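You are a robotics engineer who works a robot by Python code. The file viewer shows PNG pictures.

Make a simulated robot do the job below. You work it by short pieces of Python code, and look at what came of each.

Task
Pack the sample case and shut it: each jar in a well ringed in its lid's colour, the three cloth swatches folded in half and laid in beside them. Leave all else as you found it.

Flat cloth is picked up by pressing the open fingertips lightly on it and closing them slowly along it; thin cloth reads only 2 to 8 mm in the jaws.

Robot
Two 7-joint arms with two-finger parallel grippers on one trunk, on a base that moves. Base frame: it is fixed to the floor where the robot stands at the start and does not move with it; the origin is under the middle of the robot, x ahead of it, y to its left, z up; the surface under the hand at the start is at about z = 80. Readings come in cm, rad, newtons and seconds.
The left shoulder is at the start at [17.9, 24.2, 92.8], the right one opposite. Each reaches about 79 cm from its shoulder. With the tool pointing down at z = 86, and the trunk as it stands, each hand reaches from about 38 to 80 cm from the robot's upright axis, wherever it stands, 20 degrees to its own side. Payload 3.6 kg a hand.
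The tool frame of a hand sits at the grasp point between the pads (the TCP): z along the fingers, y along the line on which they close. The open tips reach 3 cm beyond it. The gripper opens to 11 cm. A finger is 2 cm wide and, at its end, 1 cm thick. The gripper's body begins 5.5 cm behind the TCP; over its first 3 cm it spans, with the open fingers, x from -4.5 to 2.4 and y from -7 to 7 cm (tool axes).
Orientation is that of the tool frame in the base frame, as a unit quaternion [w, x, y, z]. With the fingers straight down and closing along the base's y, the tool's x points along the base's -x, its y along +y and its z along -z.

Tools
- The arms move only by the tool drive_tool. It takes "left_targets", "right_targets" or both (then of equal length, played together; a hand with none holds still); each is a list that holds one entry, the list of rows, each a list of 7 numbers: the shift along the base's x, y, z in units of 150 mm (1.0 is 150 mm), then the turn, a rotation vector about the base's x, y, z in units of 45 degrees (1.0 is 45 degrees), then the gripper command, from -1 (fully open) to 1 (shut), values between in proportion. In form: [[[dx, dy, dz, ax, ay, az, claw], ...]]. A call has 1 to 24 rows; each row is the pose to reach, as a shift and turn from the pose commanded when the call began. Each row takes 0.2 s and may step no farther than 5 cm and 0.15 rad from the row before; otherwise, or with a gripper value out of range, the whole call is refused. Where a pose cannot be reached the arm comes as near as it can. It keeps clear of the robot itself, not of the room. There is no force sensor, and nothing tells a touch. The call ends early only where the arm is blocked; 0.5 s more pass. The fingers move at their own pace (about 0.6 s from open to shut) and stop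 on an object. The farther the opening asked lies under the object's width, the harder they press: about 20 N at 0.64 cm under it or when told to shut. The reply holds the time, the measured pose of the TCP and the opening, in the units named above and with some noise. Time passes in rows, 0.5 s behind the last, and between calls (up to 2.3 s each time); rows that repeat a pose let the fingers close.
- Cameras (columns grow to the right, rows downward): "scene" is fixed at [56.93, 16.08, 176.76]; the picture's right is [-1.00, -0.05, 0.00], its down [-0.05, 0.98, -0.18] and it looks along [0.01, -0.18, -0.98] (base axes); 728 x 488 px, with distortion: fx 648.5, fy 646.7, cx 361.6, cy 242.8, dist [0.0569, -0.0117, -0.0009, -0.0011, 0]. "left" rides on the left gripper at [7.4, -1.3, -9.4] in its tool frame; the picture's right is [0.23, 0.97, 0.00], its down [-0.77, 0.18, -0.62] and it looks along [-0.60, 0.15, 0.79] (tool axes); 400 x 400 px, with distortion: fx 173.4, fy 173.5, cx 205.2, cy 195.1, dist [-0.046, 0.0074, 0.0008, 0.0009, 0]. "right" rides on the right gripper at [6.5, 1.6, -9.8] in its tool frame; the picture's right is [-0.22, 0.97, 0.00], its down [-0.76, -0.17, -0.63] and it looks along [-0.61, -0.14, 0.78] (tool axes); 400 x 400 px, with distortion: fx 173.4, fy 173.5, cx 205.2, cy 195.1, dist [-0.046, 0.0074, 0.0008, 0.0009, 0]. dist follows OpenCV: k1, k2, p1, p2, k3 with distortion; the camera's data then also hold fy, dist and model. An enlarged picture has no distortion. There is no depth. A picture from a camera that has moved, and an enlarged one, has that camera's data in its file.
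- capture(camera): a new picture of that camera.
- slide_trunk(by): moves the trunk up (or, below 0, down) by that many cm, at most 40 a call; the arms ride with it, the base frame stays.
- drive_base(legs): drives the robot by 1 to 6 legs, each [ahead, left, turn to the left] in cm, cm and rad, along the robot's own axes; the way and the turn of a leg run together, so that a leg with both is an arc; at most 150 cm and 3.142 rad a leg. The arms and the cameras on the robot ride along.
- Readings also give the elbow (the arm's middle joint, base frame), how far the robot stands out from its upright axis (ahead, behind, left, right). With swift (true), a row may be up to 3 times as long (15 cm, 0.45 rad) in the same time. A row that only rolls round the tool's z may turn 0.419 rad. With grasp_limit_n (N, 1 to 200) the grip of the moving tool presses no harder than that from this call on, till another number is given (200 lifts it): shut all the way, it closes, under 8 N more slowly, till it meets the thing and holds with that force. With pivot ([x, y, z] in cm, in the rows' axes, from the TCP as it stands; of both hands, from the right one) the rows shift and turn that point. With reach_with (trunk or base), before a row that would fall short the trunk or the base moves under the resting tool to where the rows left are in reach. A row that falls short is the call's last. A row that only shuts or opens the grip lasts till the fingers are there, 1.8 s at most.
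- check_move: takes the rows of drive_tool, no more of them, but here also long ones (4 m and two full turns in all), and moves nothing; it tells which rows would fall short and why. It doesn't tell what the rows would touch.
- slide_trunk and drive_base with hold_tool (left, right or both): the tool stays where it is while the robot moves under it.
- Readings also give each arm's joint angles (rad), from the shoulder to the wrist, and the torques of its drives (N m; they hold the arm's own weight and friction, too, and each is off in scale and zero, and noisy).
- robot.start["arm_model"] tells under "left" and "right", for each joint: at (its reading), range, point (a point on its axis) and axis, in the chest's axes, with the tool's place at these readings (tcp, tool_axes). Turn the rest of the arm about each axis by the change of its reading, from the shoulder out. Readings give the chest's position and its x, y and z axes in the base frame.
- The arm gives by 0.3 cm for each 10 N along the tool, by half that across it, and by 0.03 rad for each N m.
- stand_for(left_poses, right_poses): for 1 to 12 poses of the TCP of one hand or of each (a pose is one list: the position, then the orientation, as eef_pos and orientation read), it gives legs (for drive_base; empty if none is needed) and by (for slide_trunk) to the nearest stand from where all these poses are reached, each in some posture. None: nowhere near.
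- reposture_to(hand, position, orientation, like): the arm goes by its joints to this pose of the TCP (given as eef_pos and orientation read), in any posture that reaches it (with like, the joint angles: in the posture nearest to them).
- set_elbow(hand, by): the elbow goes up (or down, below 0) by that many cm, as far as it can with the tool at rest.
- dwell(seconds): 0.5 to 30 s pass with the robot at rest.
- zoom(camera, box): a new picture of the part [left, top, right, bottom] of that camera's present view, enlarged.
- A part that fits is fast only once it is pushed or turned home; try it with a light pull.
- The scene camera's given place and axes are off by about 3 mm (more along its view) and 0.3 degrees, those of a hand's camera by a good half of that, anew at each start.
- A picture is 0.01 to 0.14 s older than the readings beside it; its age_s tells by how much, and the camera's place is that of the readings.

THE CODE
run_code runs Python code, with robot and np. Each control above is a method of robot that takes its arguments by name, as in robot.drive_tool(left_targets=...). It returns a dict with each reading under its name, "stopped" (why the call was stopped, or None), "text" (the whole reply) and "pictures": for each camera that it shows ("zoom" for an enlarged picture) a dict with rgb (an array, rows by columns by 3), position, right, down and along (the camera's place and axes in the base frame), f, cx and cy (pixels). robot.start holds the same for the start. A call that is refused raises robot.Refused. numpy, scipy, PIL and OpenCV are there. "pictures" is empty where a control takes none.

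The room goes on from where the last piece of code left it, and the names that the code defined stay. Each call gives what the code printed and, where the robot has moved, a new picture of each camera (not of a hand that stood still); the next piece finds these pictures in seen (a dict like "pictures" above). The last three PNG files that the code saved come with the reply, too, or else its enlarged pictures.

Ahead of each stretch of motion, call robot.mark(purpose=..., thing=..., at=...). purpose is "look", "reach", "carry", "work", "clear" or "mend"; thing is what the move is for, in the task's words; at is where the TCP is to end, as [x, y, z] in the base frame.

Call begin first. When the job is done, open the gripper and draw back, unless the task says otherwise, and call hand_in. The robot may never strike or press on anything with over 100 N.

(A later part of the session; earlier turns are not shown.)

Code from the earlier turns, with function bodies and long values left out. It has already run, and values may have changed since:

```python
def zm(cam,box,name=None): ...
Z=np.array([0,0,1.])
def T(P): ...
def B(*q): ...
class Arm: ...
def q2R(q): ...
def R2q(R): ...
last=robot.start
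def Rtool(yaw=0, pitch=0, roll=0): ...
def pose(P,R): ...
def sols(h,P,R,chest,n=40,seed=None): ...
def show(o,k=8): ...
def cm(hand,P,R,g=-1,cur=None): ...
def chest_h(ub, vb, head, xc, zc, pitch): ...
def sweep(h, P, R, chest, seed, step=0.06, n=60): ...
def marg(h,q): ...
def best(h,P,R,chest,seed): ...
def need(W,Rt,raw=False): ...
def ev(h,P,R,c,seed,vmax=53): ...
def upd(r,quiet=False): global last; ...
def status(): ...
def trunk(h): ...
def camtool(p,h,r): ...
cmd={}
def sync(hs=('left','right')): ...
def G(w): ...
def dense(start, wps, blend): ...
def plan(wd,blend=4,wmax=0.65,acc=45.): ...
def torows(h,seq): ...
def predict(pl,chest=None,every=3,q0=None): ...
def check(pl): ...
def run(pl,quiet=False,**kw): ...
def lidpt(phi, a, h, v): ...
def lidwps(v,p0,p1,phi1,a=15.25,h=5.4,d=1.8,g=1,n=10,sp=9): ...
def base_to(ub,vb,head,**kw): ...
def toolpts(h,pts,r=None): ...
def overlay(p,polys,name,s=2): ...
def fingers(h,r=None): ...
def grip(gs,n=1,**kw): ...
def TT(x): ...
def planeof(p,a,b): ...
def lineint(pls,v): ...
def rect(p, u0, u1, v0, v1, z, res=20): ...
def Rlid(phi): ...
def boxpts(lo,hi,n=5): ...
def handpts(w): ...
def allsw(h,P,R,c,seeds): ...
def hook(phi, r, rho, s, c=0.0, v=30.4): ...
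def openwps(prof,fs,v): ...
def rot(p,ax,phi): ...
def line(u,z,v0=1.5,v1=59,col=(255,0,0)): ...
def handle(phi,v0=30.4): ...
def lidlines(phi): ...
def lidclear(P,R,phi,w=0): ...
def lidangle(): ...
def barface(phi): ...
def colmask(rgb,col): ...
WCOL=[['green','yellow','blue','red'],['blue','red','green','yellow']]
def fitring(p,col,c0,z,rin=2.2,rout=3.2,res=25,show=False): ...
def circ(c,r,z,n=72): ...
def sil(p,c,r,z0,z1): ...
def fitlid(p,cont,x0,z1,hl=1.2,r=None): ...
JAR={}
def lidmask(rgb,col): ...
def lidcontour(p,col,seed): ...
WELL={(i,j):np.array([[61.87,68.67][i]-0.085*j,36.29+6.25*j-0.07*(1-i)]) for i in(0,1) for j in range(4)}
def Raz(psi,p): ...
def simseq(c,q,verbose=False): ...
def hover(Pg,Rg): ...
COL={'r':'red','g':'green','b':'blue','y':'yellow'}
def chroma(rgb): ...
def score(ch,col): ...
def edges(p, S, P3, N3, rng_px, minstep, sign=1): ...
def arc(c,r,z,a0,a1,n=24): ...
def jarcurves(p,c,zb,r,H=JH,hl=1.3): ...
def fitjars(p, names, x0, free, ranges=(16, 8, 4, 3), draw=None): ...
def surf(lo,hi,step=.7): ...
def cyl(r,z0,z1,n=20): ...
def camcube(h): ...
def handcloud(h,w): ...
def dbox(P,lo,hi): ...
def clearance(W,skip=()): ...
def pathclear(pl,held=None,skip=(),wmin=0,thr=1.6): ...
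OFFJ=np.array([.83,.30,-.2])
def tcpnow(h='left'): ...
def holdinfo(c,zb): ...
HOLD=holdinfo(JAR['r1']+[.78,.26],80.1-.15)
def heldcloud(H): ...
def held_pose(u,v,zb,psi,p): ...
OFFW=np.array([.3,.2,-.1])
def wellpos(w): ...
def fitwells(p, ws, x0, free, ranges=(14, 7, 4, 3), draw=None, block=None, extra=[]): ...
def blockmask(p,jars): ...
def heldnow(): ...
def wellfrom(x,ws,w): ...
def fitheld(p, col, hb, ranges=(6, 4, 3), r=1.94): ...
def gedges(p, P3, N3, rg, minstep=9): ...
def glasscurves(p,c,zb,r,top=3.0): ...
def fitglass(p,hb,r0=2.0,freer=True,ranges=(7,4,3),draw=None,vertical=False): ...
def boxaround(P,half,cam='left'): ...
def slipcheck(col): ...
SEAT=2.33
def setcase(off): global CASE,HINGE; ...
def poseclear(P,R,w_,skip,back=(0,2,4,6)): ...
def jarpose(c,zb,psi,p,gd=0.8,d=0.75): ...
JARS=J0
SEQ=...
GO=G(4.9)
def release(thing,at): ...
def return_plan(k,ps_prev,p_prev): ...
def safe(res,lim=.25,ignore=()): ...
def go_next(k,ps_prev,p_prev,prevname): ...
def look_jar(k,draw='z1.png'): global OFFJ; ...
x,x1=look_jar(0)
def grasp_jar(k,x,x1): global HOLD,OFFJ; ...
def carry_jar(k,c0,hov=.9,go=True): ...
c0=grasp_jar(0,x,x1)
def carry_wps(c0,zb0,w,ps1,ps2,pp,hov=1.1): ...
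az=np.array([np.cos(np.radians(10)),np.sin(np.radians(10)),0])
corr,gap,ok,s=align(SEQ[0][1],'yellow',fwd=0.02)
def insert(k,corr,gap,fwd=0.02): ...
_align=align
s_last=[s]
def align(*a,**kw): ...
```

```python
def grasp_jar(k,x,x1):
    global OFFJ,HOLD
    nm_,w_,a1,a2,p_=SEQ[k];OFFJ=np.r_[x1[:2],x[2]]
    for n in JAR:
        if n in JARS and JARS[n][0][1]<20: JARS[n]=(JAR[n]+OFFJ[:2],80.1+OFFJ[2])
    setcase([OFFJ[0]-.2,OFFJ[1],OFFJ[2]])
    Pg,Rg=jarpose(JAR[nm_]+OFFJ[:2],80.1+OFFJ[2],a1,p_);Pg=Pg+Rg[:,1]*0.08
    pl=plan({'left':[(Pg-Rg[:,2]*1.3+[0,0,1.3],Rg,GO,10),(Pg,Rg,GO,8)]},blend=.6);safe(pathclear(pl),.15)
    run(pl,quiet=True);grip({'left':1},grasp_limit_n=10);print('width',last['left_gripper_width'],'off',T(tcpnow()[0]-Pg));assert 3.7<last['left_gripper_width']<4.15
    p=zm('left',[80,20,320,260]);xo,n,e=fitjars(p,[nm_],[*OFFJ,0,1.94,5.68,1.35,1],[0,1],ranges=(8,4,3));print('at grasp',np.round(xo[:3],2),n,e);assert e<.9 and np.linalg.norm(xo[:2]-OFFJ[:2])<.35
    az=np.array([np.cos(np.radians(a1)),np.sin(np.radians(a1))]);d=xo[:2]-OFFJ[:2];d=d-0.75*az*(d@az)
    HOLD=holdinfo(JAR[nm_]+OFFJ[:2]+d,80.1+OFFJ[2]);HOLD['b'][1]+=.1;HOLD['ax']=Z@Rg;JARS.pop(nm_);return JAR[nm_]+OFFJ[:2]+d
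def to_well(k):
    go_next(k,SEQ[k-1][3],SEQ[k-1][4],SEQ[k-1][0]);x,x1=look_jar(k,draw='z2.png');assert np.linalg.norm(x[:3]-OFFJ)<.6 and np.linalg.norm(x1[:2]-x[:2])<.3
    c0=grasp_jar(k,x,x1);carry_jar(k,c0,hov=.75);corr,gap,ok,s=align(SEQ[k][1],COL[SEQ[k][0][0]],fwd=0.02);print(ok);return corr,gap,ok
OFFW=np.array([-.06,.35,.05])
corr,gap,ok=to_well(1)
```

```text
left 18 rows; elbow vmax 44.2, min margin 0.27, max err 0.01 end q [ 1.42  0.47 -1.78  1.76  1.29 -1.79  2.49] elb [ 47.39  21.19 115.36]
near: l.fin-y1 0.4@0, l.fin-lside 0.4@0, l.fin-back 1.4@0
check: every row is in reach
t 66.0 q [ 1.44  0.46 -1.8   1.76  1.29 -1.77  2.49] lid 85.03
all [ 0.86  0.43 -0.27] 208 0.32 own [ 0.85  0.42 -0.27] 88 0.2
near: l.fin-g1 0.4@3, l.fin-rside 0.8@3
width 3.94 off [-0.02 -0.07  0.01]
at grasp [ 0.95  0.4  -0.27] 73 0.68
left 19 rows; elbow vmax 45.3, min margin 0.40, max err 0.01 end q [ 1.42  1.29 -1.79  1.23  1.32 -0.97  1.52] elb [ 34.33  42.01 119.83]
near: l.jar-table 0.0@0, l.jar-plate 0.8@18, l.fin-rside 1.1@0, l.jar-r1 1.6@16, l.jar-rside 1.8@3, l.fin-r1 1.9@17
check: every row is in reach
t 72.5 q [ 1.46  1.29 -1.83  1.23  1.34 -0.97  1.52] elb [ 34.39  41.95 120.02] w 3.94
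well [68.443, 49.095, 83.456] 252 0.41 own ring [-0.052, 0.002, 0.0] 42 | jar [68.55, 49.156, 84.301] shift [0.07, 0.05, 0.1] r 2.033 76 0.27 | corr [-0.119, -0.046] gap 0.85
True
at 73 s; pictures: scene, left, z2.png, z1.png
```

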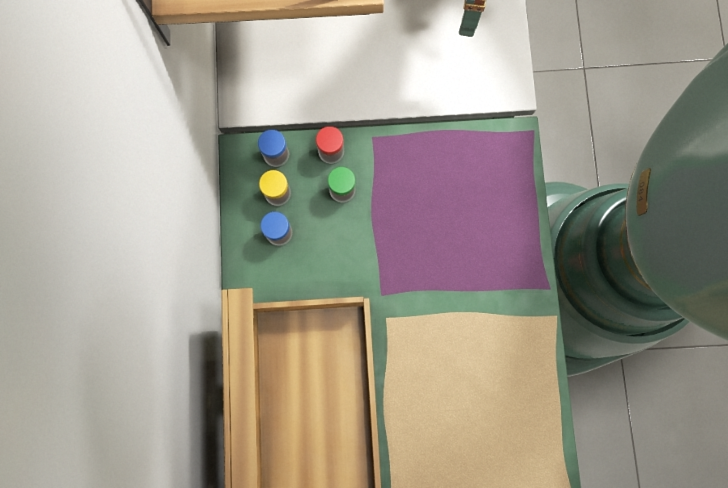

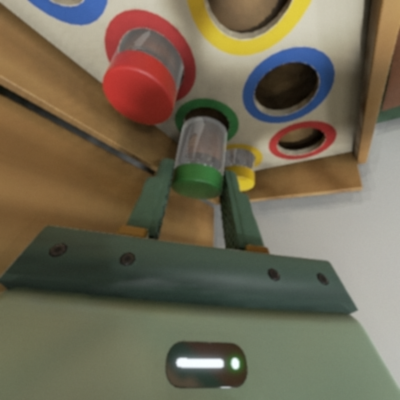

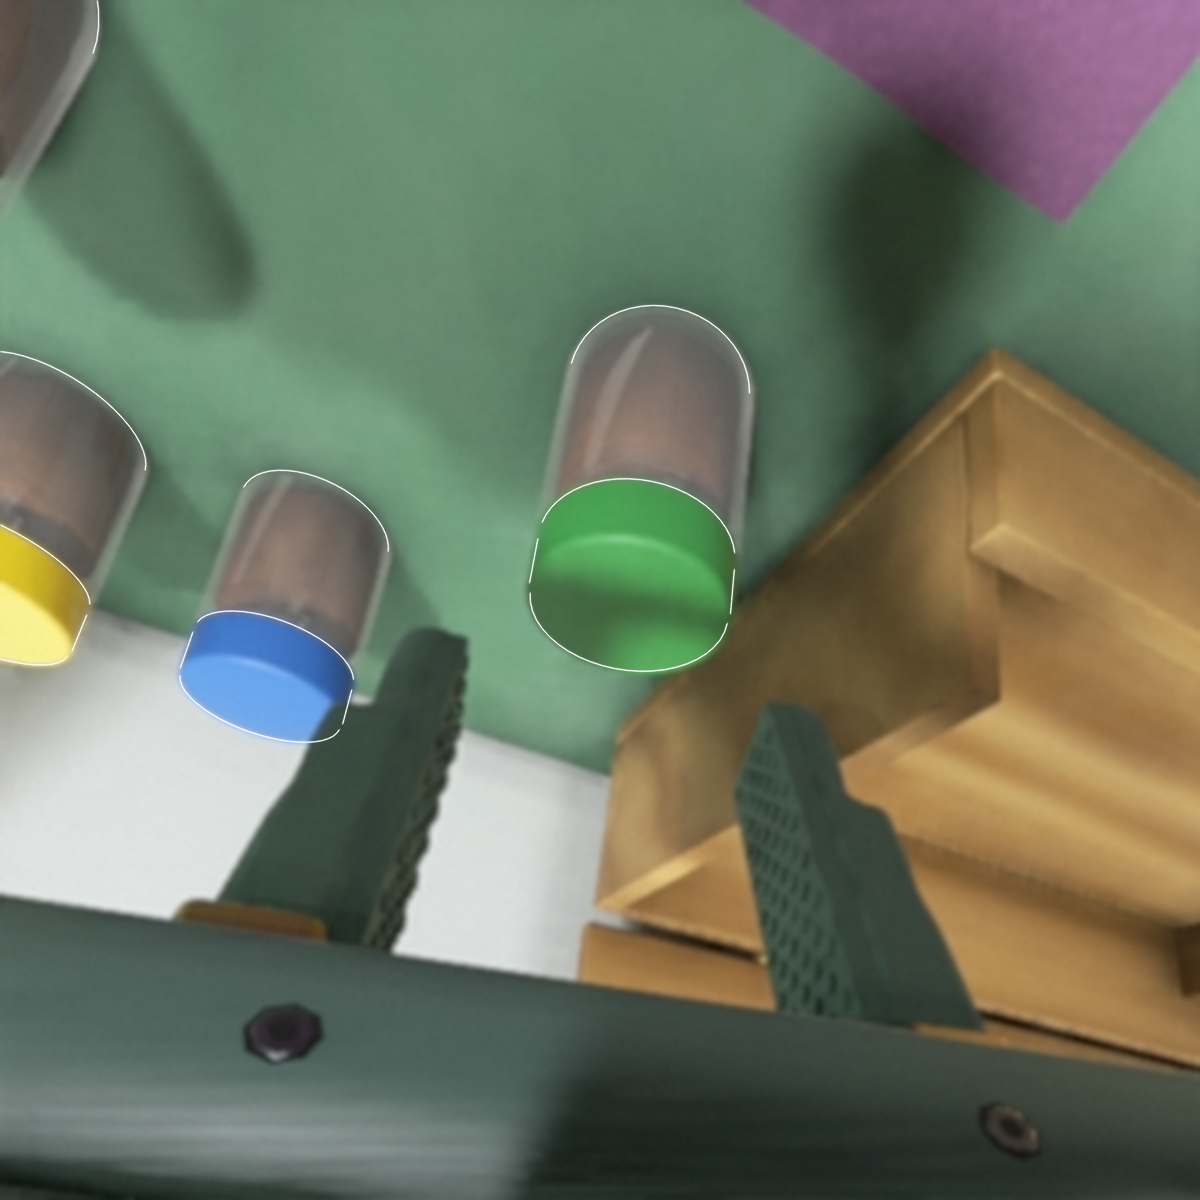

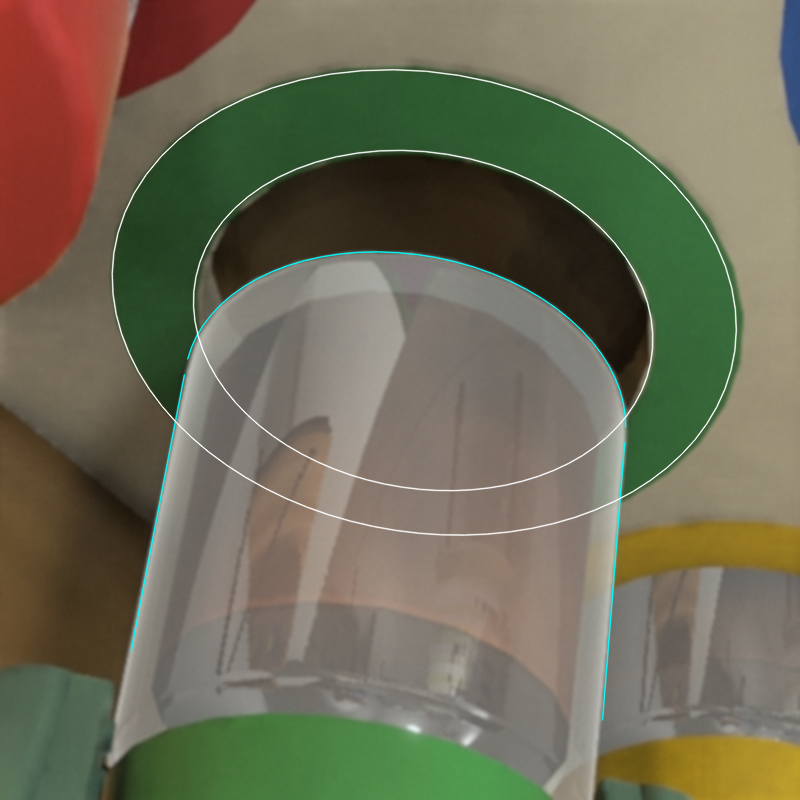

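```python
insert(1,corr,gap)
q=zm('left',[120,60,290,230],'z3.png')
corr,gap,ok=to_well(2)
```

```text
well [68.455, 49.108, 83.451] 246 0.36 own ring [-0.053, 0.003, 0.0] 33 | jar [68.41, 49.059, 83.782] shift [0.1, 0.0, 0.08] r 2.030 76 0.3 | corr [0.031, 0.065] gap 0.33
bottom [68.31 49.06 83.7 ] lid shift [ 0.12 -0.08  0.04] 54 0.39 off cmd [ 0.02 -0.05  0.  ]
bottom [68.35 49.14 82.67] lid shift [ 0.07 -0.04  0.04] 59 0.35 off cmd [-0.    0.01 -0.  ]
bottom [68.37 49.2  81.06] lid shift [ 0.05 -0.01  0.05] 60 0.52 off cmd [0.02 0.05 0.03]
left 18 rows; elbow vmax 45.1, min margin 0.49, max err 0.01 end q [ 1.46  0.48 -1.74  1.37  1.38 -0.94  0.84] elb [ 47.56  21.61 116.37]
near: l.fin-g1 0.4@0, l.fin-r1 0.7@0, l.fin-y1 1.5@0
check: every row is in reach
t 79.8 q [ 1.44  0.48 -1.73  1.36  1.37 -0.95  0.84] lid 85.0
all [ 0.81  0.33 -0.14] 266 0.63 own [ 0.79  0.33 -0.14] 86 0.35
near: l.fin-b1 0.4@2, l.fin-y0 1.1@3
width 3.91 off [ 0.01 -0.08 -0.  ]
at grasp [ 0.79  0.19 -0.14] 84 0.37
left 19 rows; elbow vmax 42.5, min margin 0.44, max err 0.02 end q [ 1.49  1.19 -1.84  1.5   1.28 -1.22  1.88] elb [ 36.83  40.22 119.99]
near: l.jar-table 0.2@0, l.jar-div 0.3@16, l.jar-plate 0.8@18, l.fin-y0 1.3@0
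check: every row is in reach
t 85.9 q [ 1.49  1.2  -1.83  1.5   1.28 -1.22  1.89] elb [ 36.83  40.28 120.  ] w 3.91
well [68.67, 36.507, 83.432] 316 0.43 own ring [-0.066, -0.018, 0.0] 35 | jar [68.619, 36.591, 84.156] shift [-0.01, 0.03, 0.02] r 2.031 76 0.24 | corr [0.032, -0.079] gap 0.72
True
at 86 s; pictures: scene, left, z3.png, z2.png, z1.png
```

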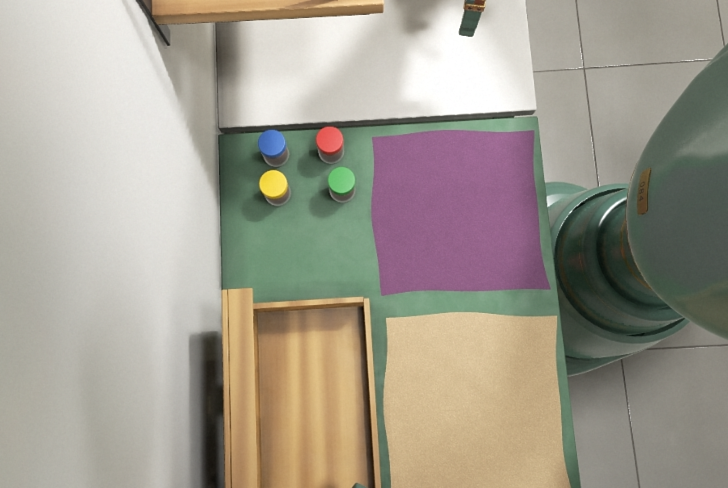

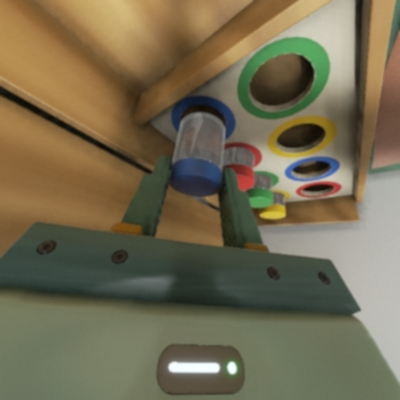

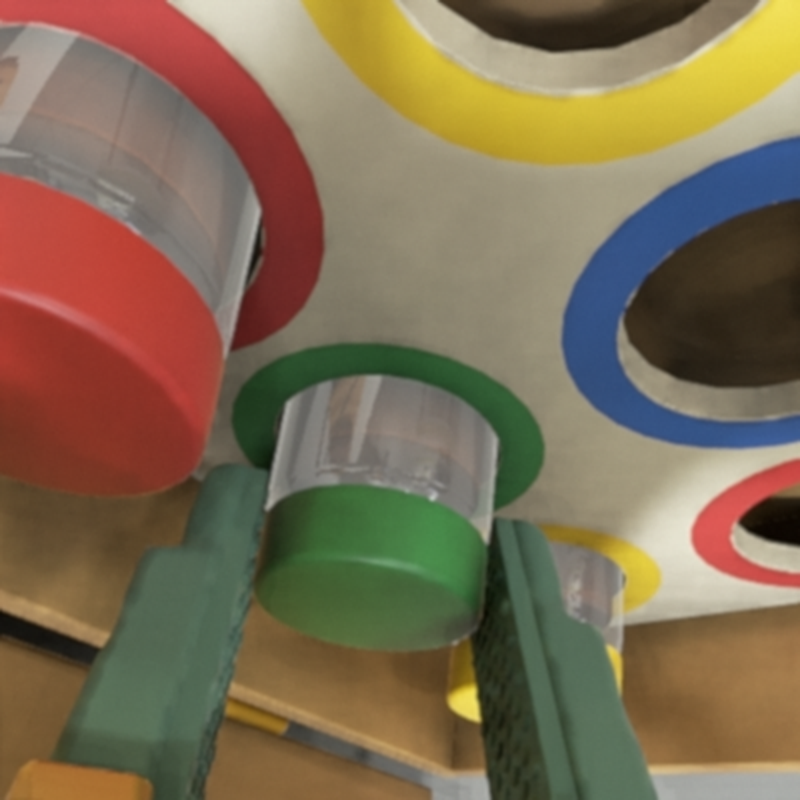

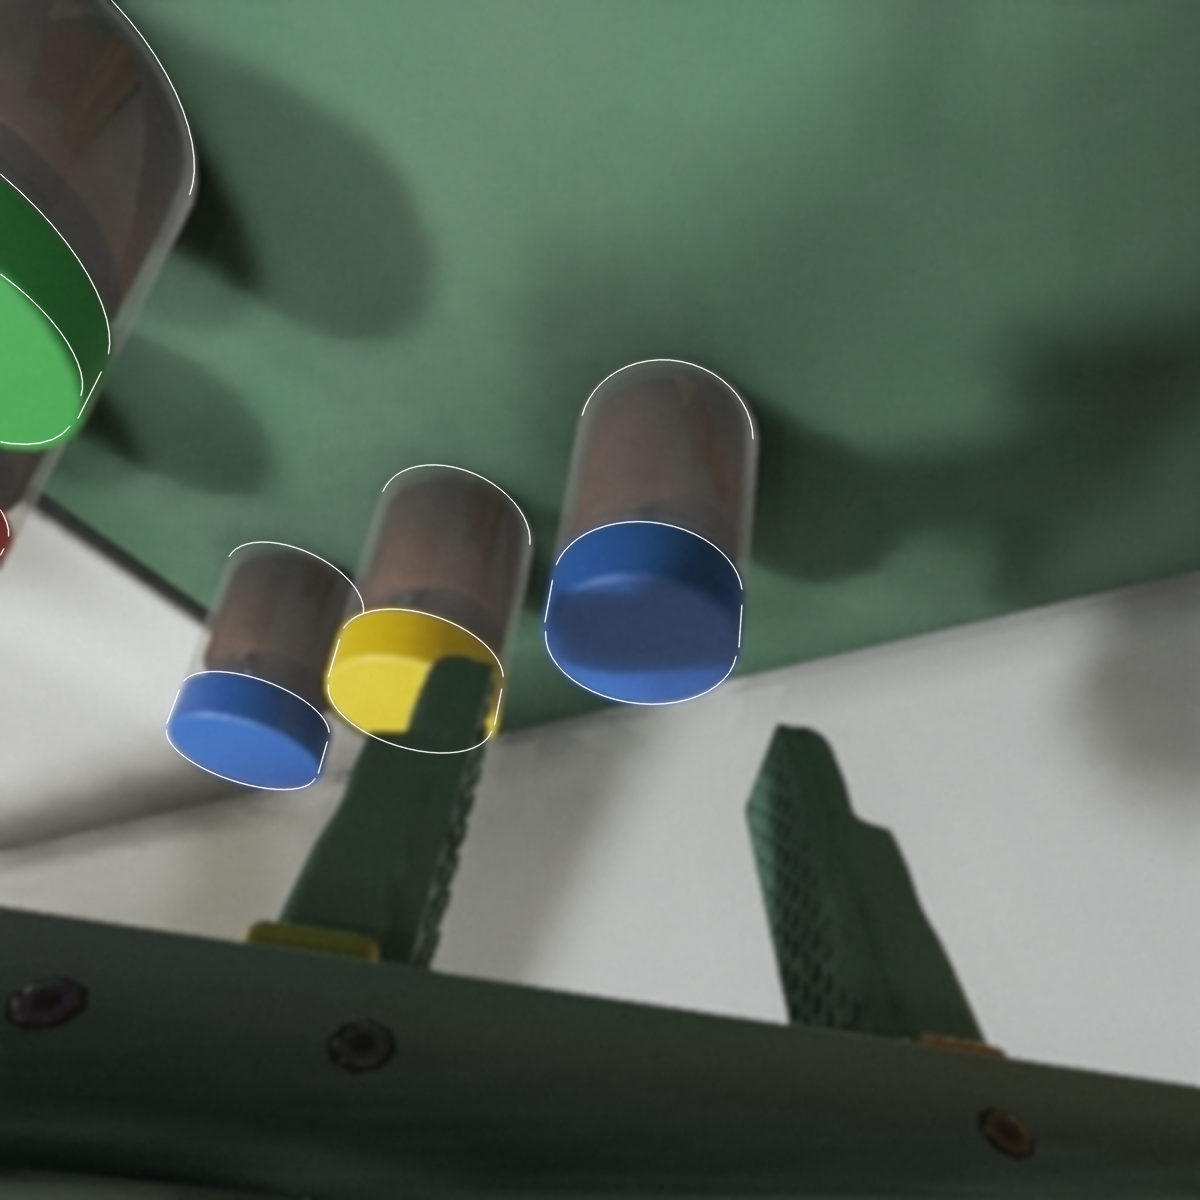

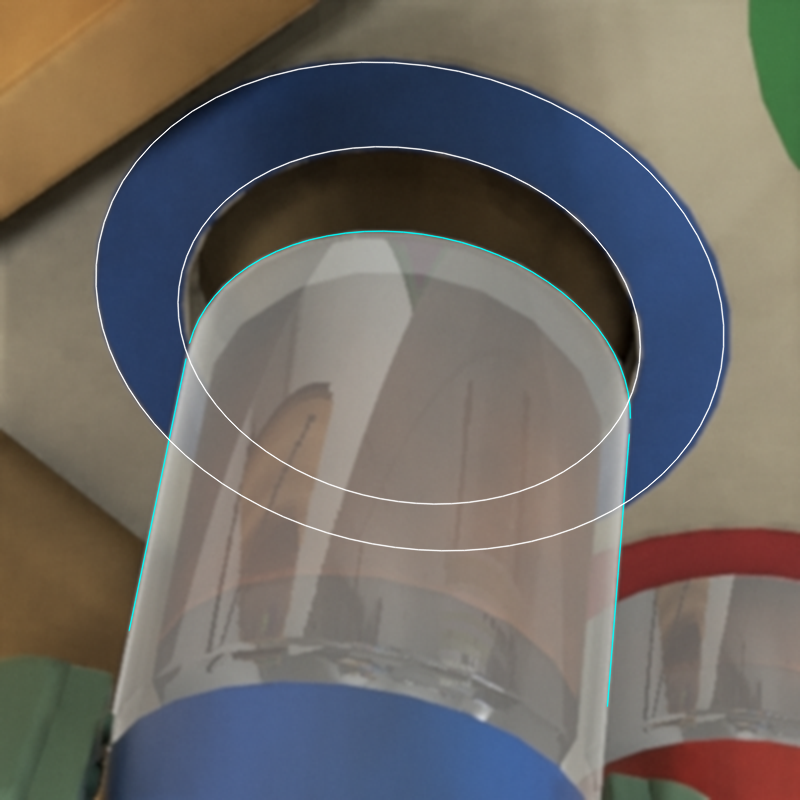

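```python
insert(2,corr,gap)
q=zm('left',[120,60,290,230],'z3.png')
OFFW=np.array([-.12,.38,.06])
def carry_wps(c0,zb0,w,ps1,ps2,pp,hov=1.1):
    cw=wellpos(w);zp=83.4+OFFW[2]
    wp=[(*held_pose(c0[0]-.3,c0[1]+.15,zb0+7.4,ps1,pp),1,18),(*held_pose(min(c0[0]-2,62),max(c0[1]+7,-3),90.3,ps1*.8+ps2*.2,pp),1,24)]
    wp+=[(*held_pose(cw[0]-1.8,cw[1]-7,88.4,ps2*.9,pp),1,24),(*held_pose(cw[0]-.3,cw[1]-.8,86.6,ps2,pp),1,14)]
    return wp+[(*held_pose(*cw,zp+hov,ps2,pp),1,10)]
corr,gap,ok=to_well(3)
```

```text
well [68.685, 36.513, 83.431] 302 0.45 own ring [-0.061, -0.021, 0.0] 33 | jar [68.64, 36.496, 83.803] shift [0.02, -0.0, 0.01] r 2.030 76 0.24 | corr [0.028, 0.021] gap 0.37
bottom [68.62 36.5  83.79] lid shift [-0.02 -0.02 -0.06] 57 0.42 off cmd [-0.01 -0.05 -0.04]
bottom [68.7  36.55 82.74] lid shift [-0.04 -0.   -0.06] 63 0.39 off cmd [ 0.02  0.   -0.01]
bottom [68.67 36.57 81.1 ] lid shift [-0.01 -0.01 -0.04] 58 0.33 off cmd [0.03 0.   0.02]
left 20 rows; elbow vmax 42.1, min margin 0.42, max err 0.02 end q [ 1.45  0.2  -1.76  1.38  1.33 -1.1   1.11] elb [ 47.79  12.81 115.87]
near: l.fin-b1 0.3@0, l.fin-div 0.8@0, l.fin-r1 1.3@0, l.fin-back 1.5@0
check: every row is in reach
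t 93.3 q [ 1.46  0.2  -1.77  1.38  1.33 -1.09  1.11] lid 85.0
all [ 0.9   0.25 -0.16] 310 0.42 own [ 0.92  0.23 -0.16] 87 0.42
near: l.fin-r0 0.4@3
width 3.94 off [ 0.03 -0.05  0.01]
at grasp [ 0.97  0.15 -0.16] 83 0.46
left 23 rows; elbow vmax 45.2, min margin 0.39, max err 0.02 end q [ 1.52  1.39 -1.92  1.22  1.48 -1.11  1.76] elb [ 31.78  43.57 121.01]
near: l.jar-table 0.2@0, l.jar-plate 0.8@22, l.jar-lside 1.0@22, l.jar-front 1.6@21, l.fin-lside 1.6@22, l.jar-g0 1.7@3, l.fin-g0 1.8@0
check: every row is in reach
t 100.3 q [ 1.5   1.39 -1.91  1.22  1.47 -1.12  1.77] elb [ 31.75  43.55 121.1 ] w 3.94
well [61.462, 55.257, 83.399] 145 0.31 own ring [-0.016, -0.006, 0.0] 49 | jar [61.465, 55.43, 84.301] shift [-0.04, 0.06, 0.05] r 2.023 76 0.48 | corr [-0.004, -0.157] gap 0.90
False
at 100 s; pictures: scene, left, z3.png, z2.png, z1.png
```

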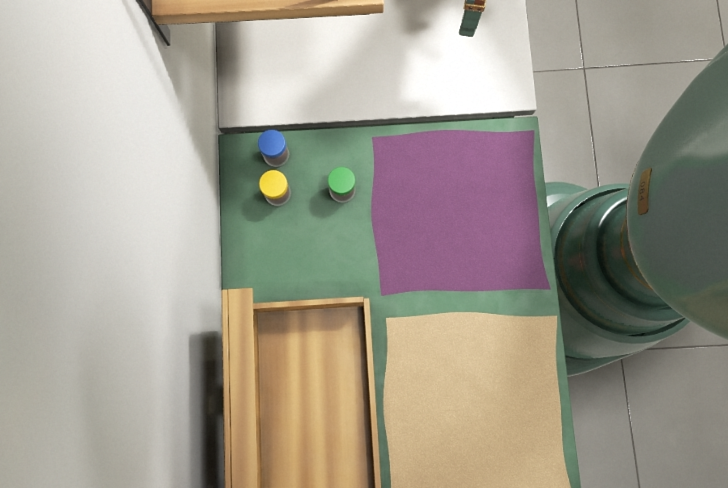

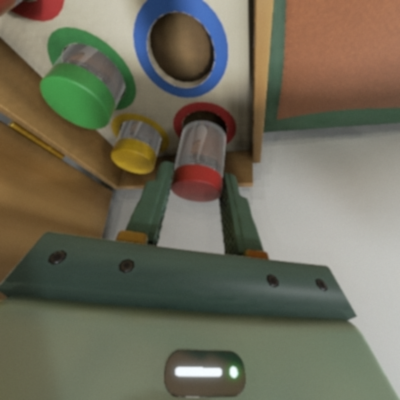

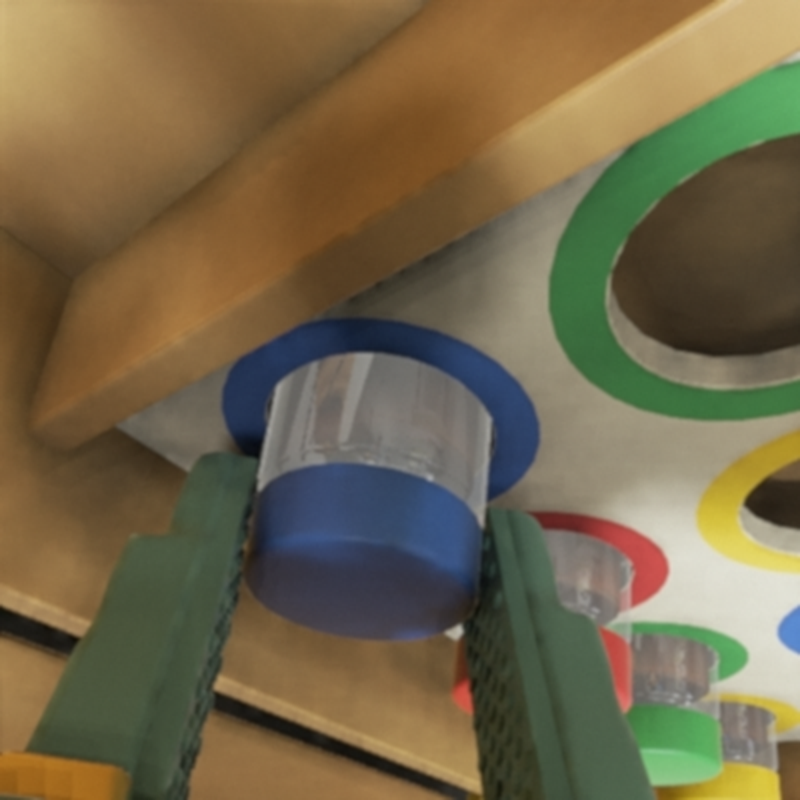

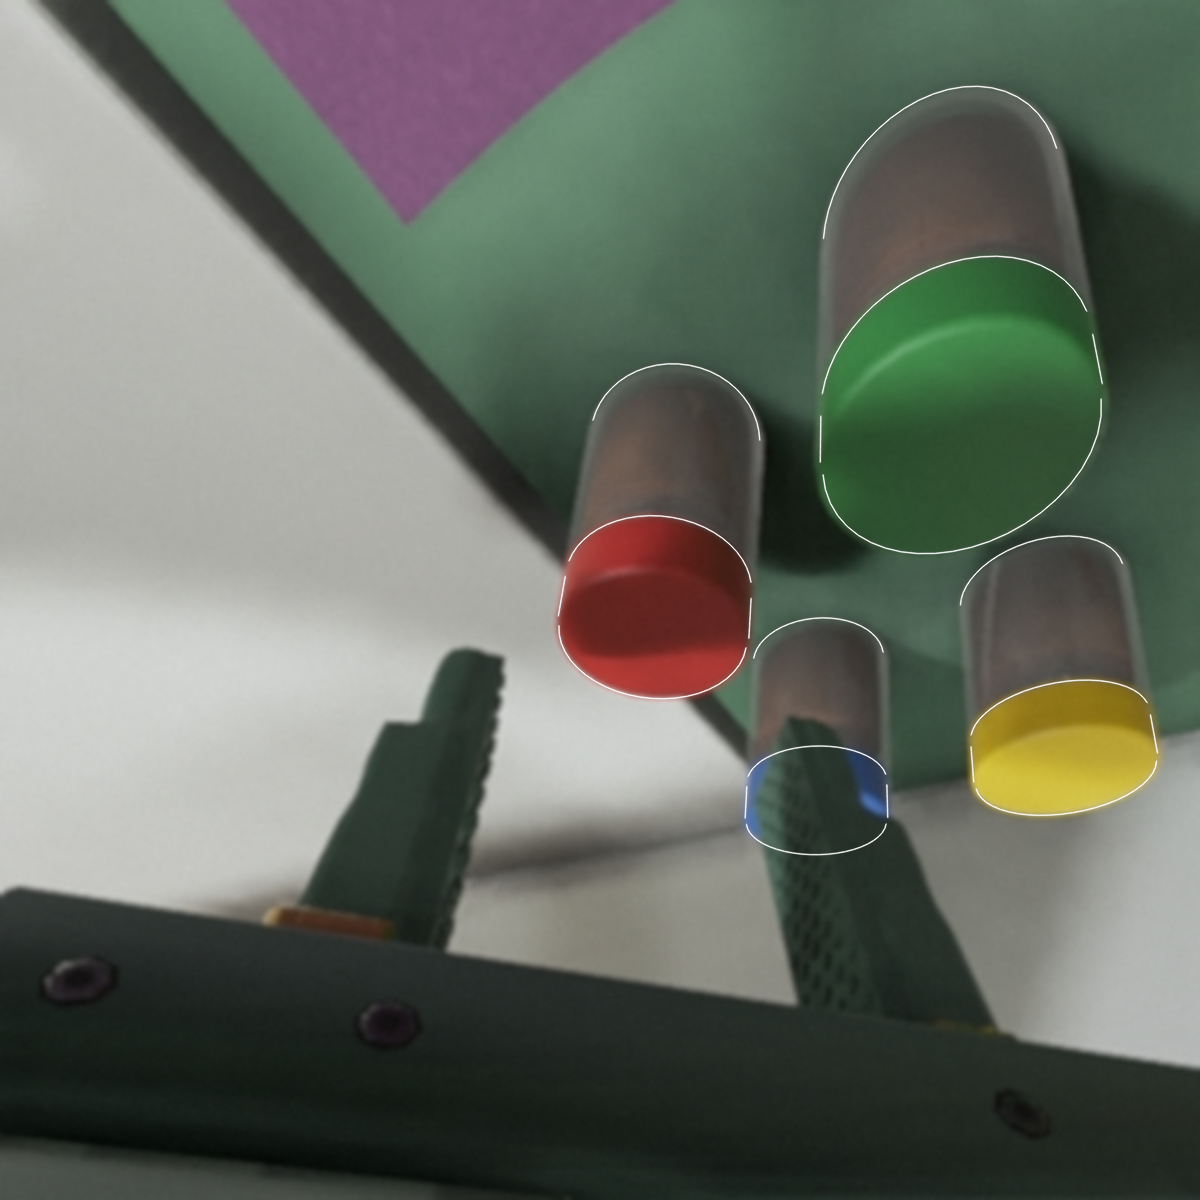

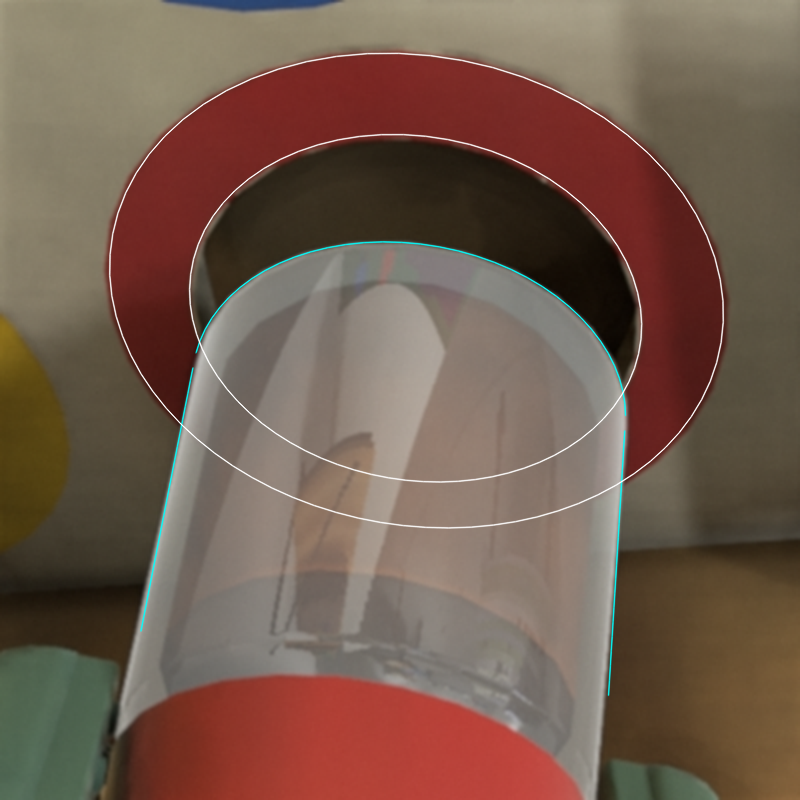

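```python
Lf3=seen['left'];zf3=zm('left',[200,0,400,200])
def _align(w,col,draw=True,fwd=0.02):
    global OFFW
    hb=heldnow();p=zm('left',[20,0,300,240]);oth=[JARS[k] for k in JARS if JARS[k][0][1]>30]
    bm=blockmask(p,[(hb[:2],hb[2])]+oth)
    x,n,e=fitwells(p,list(WELL),[*OFFW,.004,2.885,2.138,1],[0,1,2,3],ranges=(14,8,4,3),block=bm);cw=wellfrom(x,list(WELL),w)
    q=zm('left',boxaround(B(hb),40));bq=blockmask(q,[(hb[:2],hb[2])]+oth)
    x2,n2,e2=fitwells(q,[w],[*(cw[:2]-WELL[w]),x[2],0,2.885,2.138,1],[0,1],ranges=(10,5,3),block=bq);cw2=wellfrom(x2,[w],w)
    s,rr,n3,e3=fitglass(q,hb,ranges=(12,6,3));jb=hb+s
    d=T(B(jb)-q['position'])[:2];d/=np.linalg.norm(d);tgt=(cw[:2]+cw2[:2])/2 if n2>25 and np.linalg.norm(cw2-cw)<.15 else cw[:2]
    corr=tgt+fwd*d-jb[:2];OFFW=np.r_[tgt-WELL[w],x[2]]
    print('well',np.round(cw,3).tolist(),n,e,'own ring',np.round(cw2-cw,3).tolist(),n2,'| jar',np.round(jb,3).tolist(),'shift',np.round(s,2).tolist(),'r %.3f'%rr,n3,e3,'| corr',np.round(corr,3).tolist(),'gap %.2f'%(jb[2]-cw[2]))
    if draw: overlay(q,[(cv[0],(0,255,255)) for cv in glasscurves(q,jb[:2],jb[2],rr)]+[(circ(tgt,rad,cw[2]),(255,255,255)) for rad in(2.138,2.885)],'z1.png',2)
    ok=n>100 and e<.8 and n3>45 and e3<.7 and abs(rr-2.03)<.03
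    return corr,jb[2]-cw[2],ok,s
corr,gap,ok,s=align((0,3),'red');assert ok
insert(3,corr,gap)
q=zm('left',[120,60,290,230],'z3.png')
corr,gap,ok=to_well(4)
```

```text
well [61.446, 55.225, 83.417] 175 0.4 own ring [-0.004, 0.013, 0.0] 47 | jar [61.464, 55.43, 84.3] shift [-0.04, 0.06, 0.05] r 2.023 76 0.48 | corr [-0.013, -0.179] gap 0.88
well [61.471, 55.269, 83.389] 167 0.42 own ring [-0.022, 0.006, 0.0] 44 | jar [61.471, 55.226, 83.814] shift [-0.02, 0.04, 0.03] r 2.021 76 0.5 | corr [-0.005, 0.065] gap 0.42
bottom [61.49 55.19 83.78] lid shift [ 0.05 -0.03 -0.04] 60 0.57 off cmd [ 0.01 -0.02  0.1 ]
bottom [61.51 55.25 82.57] lid shift [ 0.05 -0.02 -0.01] 55 0.37 off cmd [ 0.03 -0.01  0.02]
bottom [61.5  55.3  81.15] lid shift [ 0.03 -0.03 -0.05] 59 0.44 off cmd [0.   0.02 0.15]
left 23 rows; elbow vmax 45.9, min margin 0.46, max err 0.01 end q [ 1.43  0.07 -1.69  0.86  1.62 -0.97  0.47] elb [ 46.96   8.71 115.49]
near: l.fin-r0 0.4@0, l.fin-lside 0.6@0, l.fin-front 0.7@0, l.fin-y1 1.4@0
check: every row is in reach
t 108.5 q [ 1.43  0.07 -1.68  0.87  1.61 -0.98  0.47] lid 84.99
all [ 0.85  0.34 -0.04] 162 0.74 own [ 0.87  0.35 -0.04] 88 0.56
near: l.fin-b0 0.4@2, l.fin-y0 1.1@3
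width 3.91 off [-0.01 -0.    0.04]
at grasp [ 0.89  0.3  -0.04] 87 0.78
left 22 rows; elbow vmax 45.5, min margin 0.38, max err 0.01 end q [ 1.56  1.48 -1.96  1.5   1.32 -1.03  1.63] elb [ 29.33  44.75 121.71]
near: l.jar-table 0.3@0, l.jar-plate 0.7@21, l.fin-y0 1.2@0, l.jar-y0 1.7@3, l.jar-front 1.7@20
check: every row is in reach
t 115.6 q [ 1.59  1.48 -1.99  1.5   1.32 -1.03  1.62] elb [ 29.26  44.82 121.8 ] w 3.91
well [61.546, 48.905, 83.387] 204 0.37 own ring [-0.008, -0.004, 0.0] 39 | jar [61.566, 48.984, 84.169] shift [0.03, -0.03, -0.0] r 2.012 76 0.25 | corr [-0.012, -0.065] gap 0.78
True
at 116 s; pictures: scene, left, z3.png, z2.png, z1.png
```

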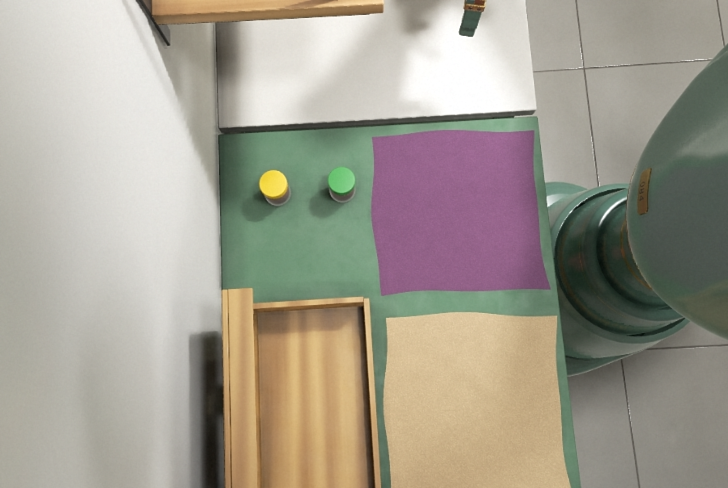

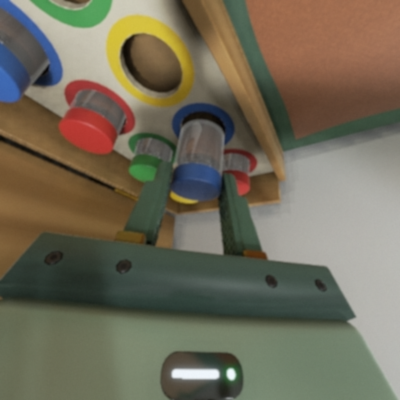

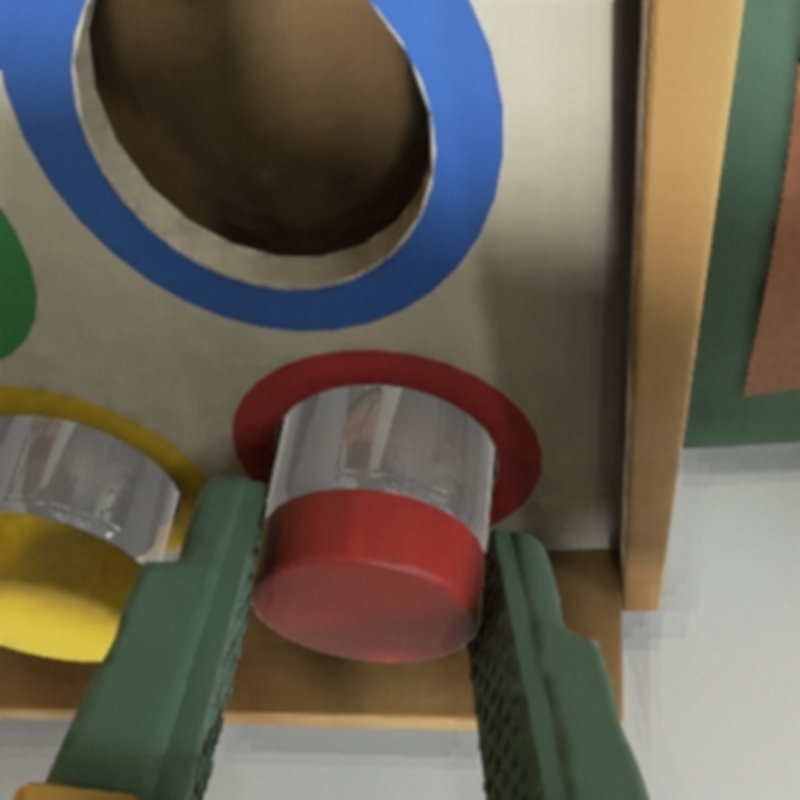

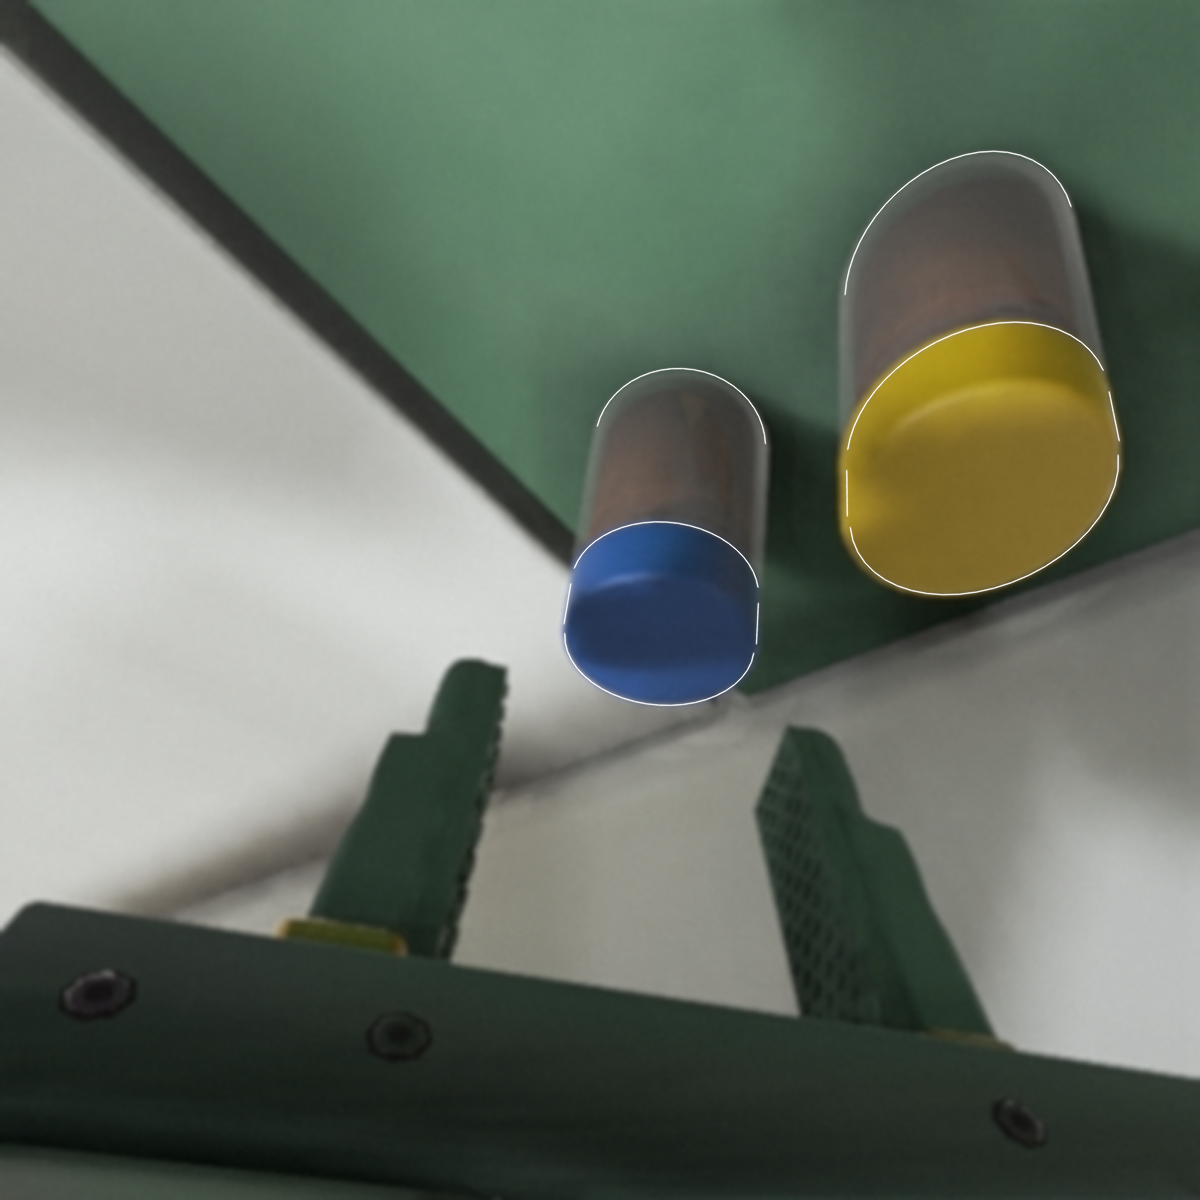

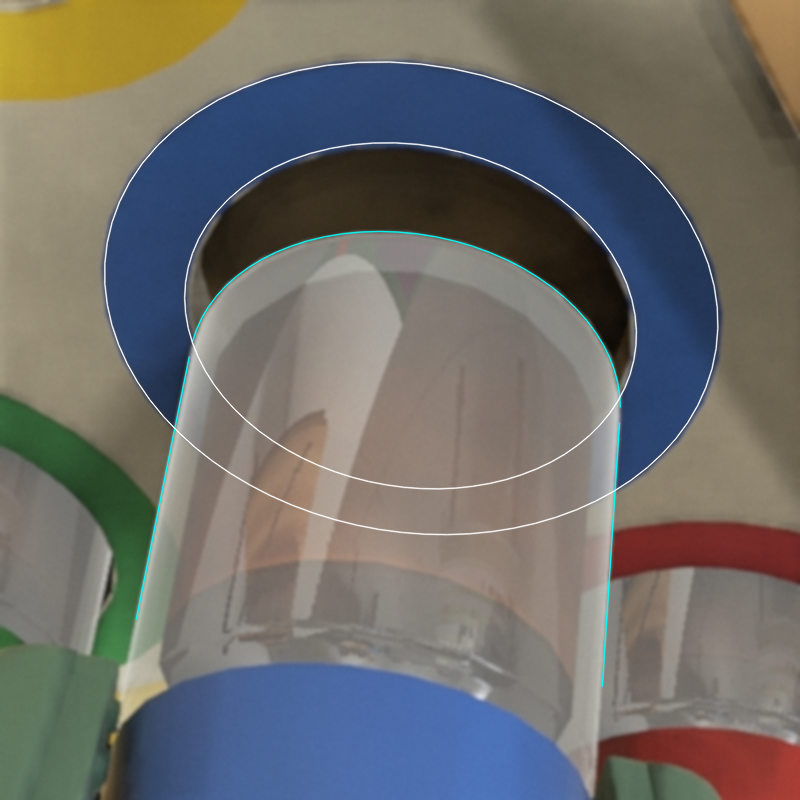

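```python
def fixdepth(dd):
    p=robot.capture(camera='left')['pictures']['left'];d=B(heldnow())-p['position'];d/=np.linalg.norm(d);HOLD['b']=HOLD['b']+dd*(d@tcpnow()[1])
fixdepth(0.1);corr,gap,ok,s=align((0,2),'blue');assert ok
insert(4,corr,gap)
q=zm('left',[120,60,290,230],'z3.png')
def look_jar(k,draw='z1.png'):
    nm_=SEQ[k][0];p=zm('left',[80,20,320,260])
    x,n,e=fitjars(p,[nm_],[*OFFJ[:2],-.16,0,1.94,5.68,1.35,1],[0,1],ranges=(24,12,6,3),draw=draw);print('own',np.round(x[:3],2),n,e);return x,x
corr,gap,ok=to_well(5)
```

```text
well [61.547, 48.905, 83.386] 203 0.36 own ring [-0.008, -0.004, 0.0] 39 | jar [61.612, 49.041, 84.102] shift [0.03, -0.03, -0.0] r 2.024 76 0.25 | corr [-0.057, -0.122] gap 0.72
well [61.548, 48.895, 83.397] 196 0.34 own ring [-0.016, -0.005, 0.0] 36 | jar [61.572, 48.947, 83.725] shift [0.03, -0.05, -0.02] r 2.026 76 0.26 | corr [-0.018, -0.04] gap 0.33
bottom [61.54 49.   83.75] lid shift [-0.01 -0.04 -0.08] 64 0.49 off cmd [0.01 0.02 0.04]
bottom [61.5  48.94 82.7 ] lid shift [-0.01 -0.04 -0.08] 59 0.73 off cmd [-0.01 -0.02  0.02]
bottom [61.56 48.98 81.16] lid shift [-0.01 -0.06 -0.1 ] 59 0.94 off cmd [ 0.03 -0.01  0.11]
left 19 rows; elbow vmax 46.0, min margin 0.43, max err 0.01 end q [ 1.49  0.26 -1.8   1.18  1.44 -1.    0.99] elb [ 48.19  14.48 117.12]
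near: l.fin-b0 0.4@0, l.fin-front 1.1@0
check: every row is in reach
t 124.4 q [ 1.5   0.25 -1.8   1.17  1.44 -1.    1.  ] lid 84.95
own [ 0.89  0.29 -0.16] 88 0.57
near: l.fin-y0 0.4@3
width 3.94 off [ 0.07 -0.03  0.05]
at grasp [ 0.93  0.25 -0.16] 80 0.38
left 19 rows; elbow vmax 44.7, min margin 0.43, max err 0.01 end q [ 1.64  1.43 -2.04  1.66  1.26 -1.14  1.83] elb [ 30.58  44.2  121.84]
near: l.jar-table 0.1@0, l.jar-plate 0.7@18, l.jar-front 1.7@17
check: every row is in reach
t 130.6 q [ 1.65  1.44 -2.05  1.67  1.26 -1.14  1.83] elb [ 30.5   44.27 121.9 ] w 3.91
well [61.693, 42.617, 83.314] 155 0.38 own ring [-0.025, 0.019, 0.0] 47 | jar [61.681, 42.709, 84.246] shift [0.04, -0.01, 0.02] r 2.029 76 0.25 | corr [0.013, -0.068] gap 0.93
True
at 131 s; pictures: scene, left, z3.png, z2.png, z1.png
```

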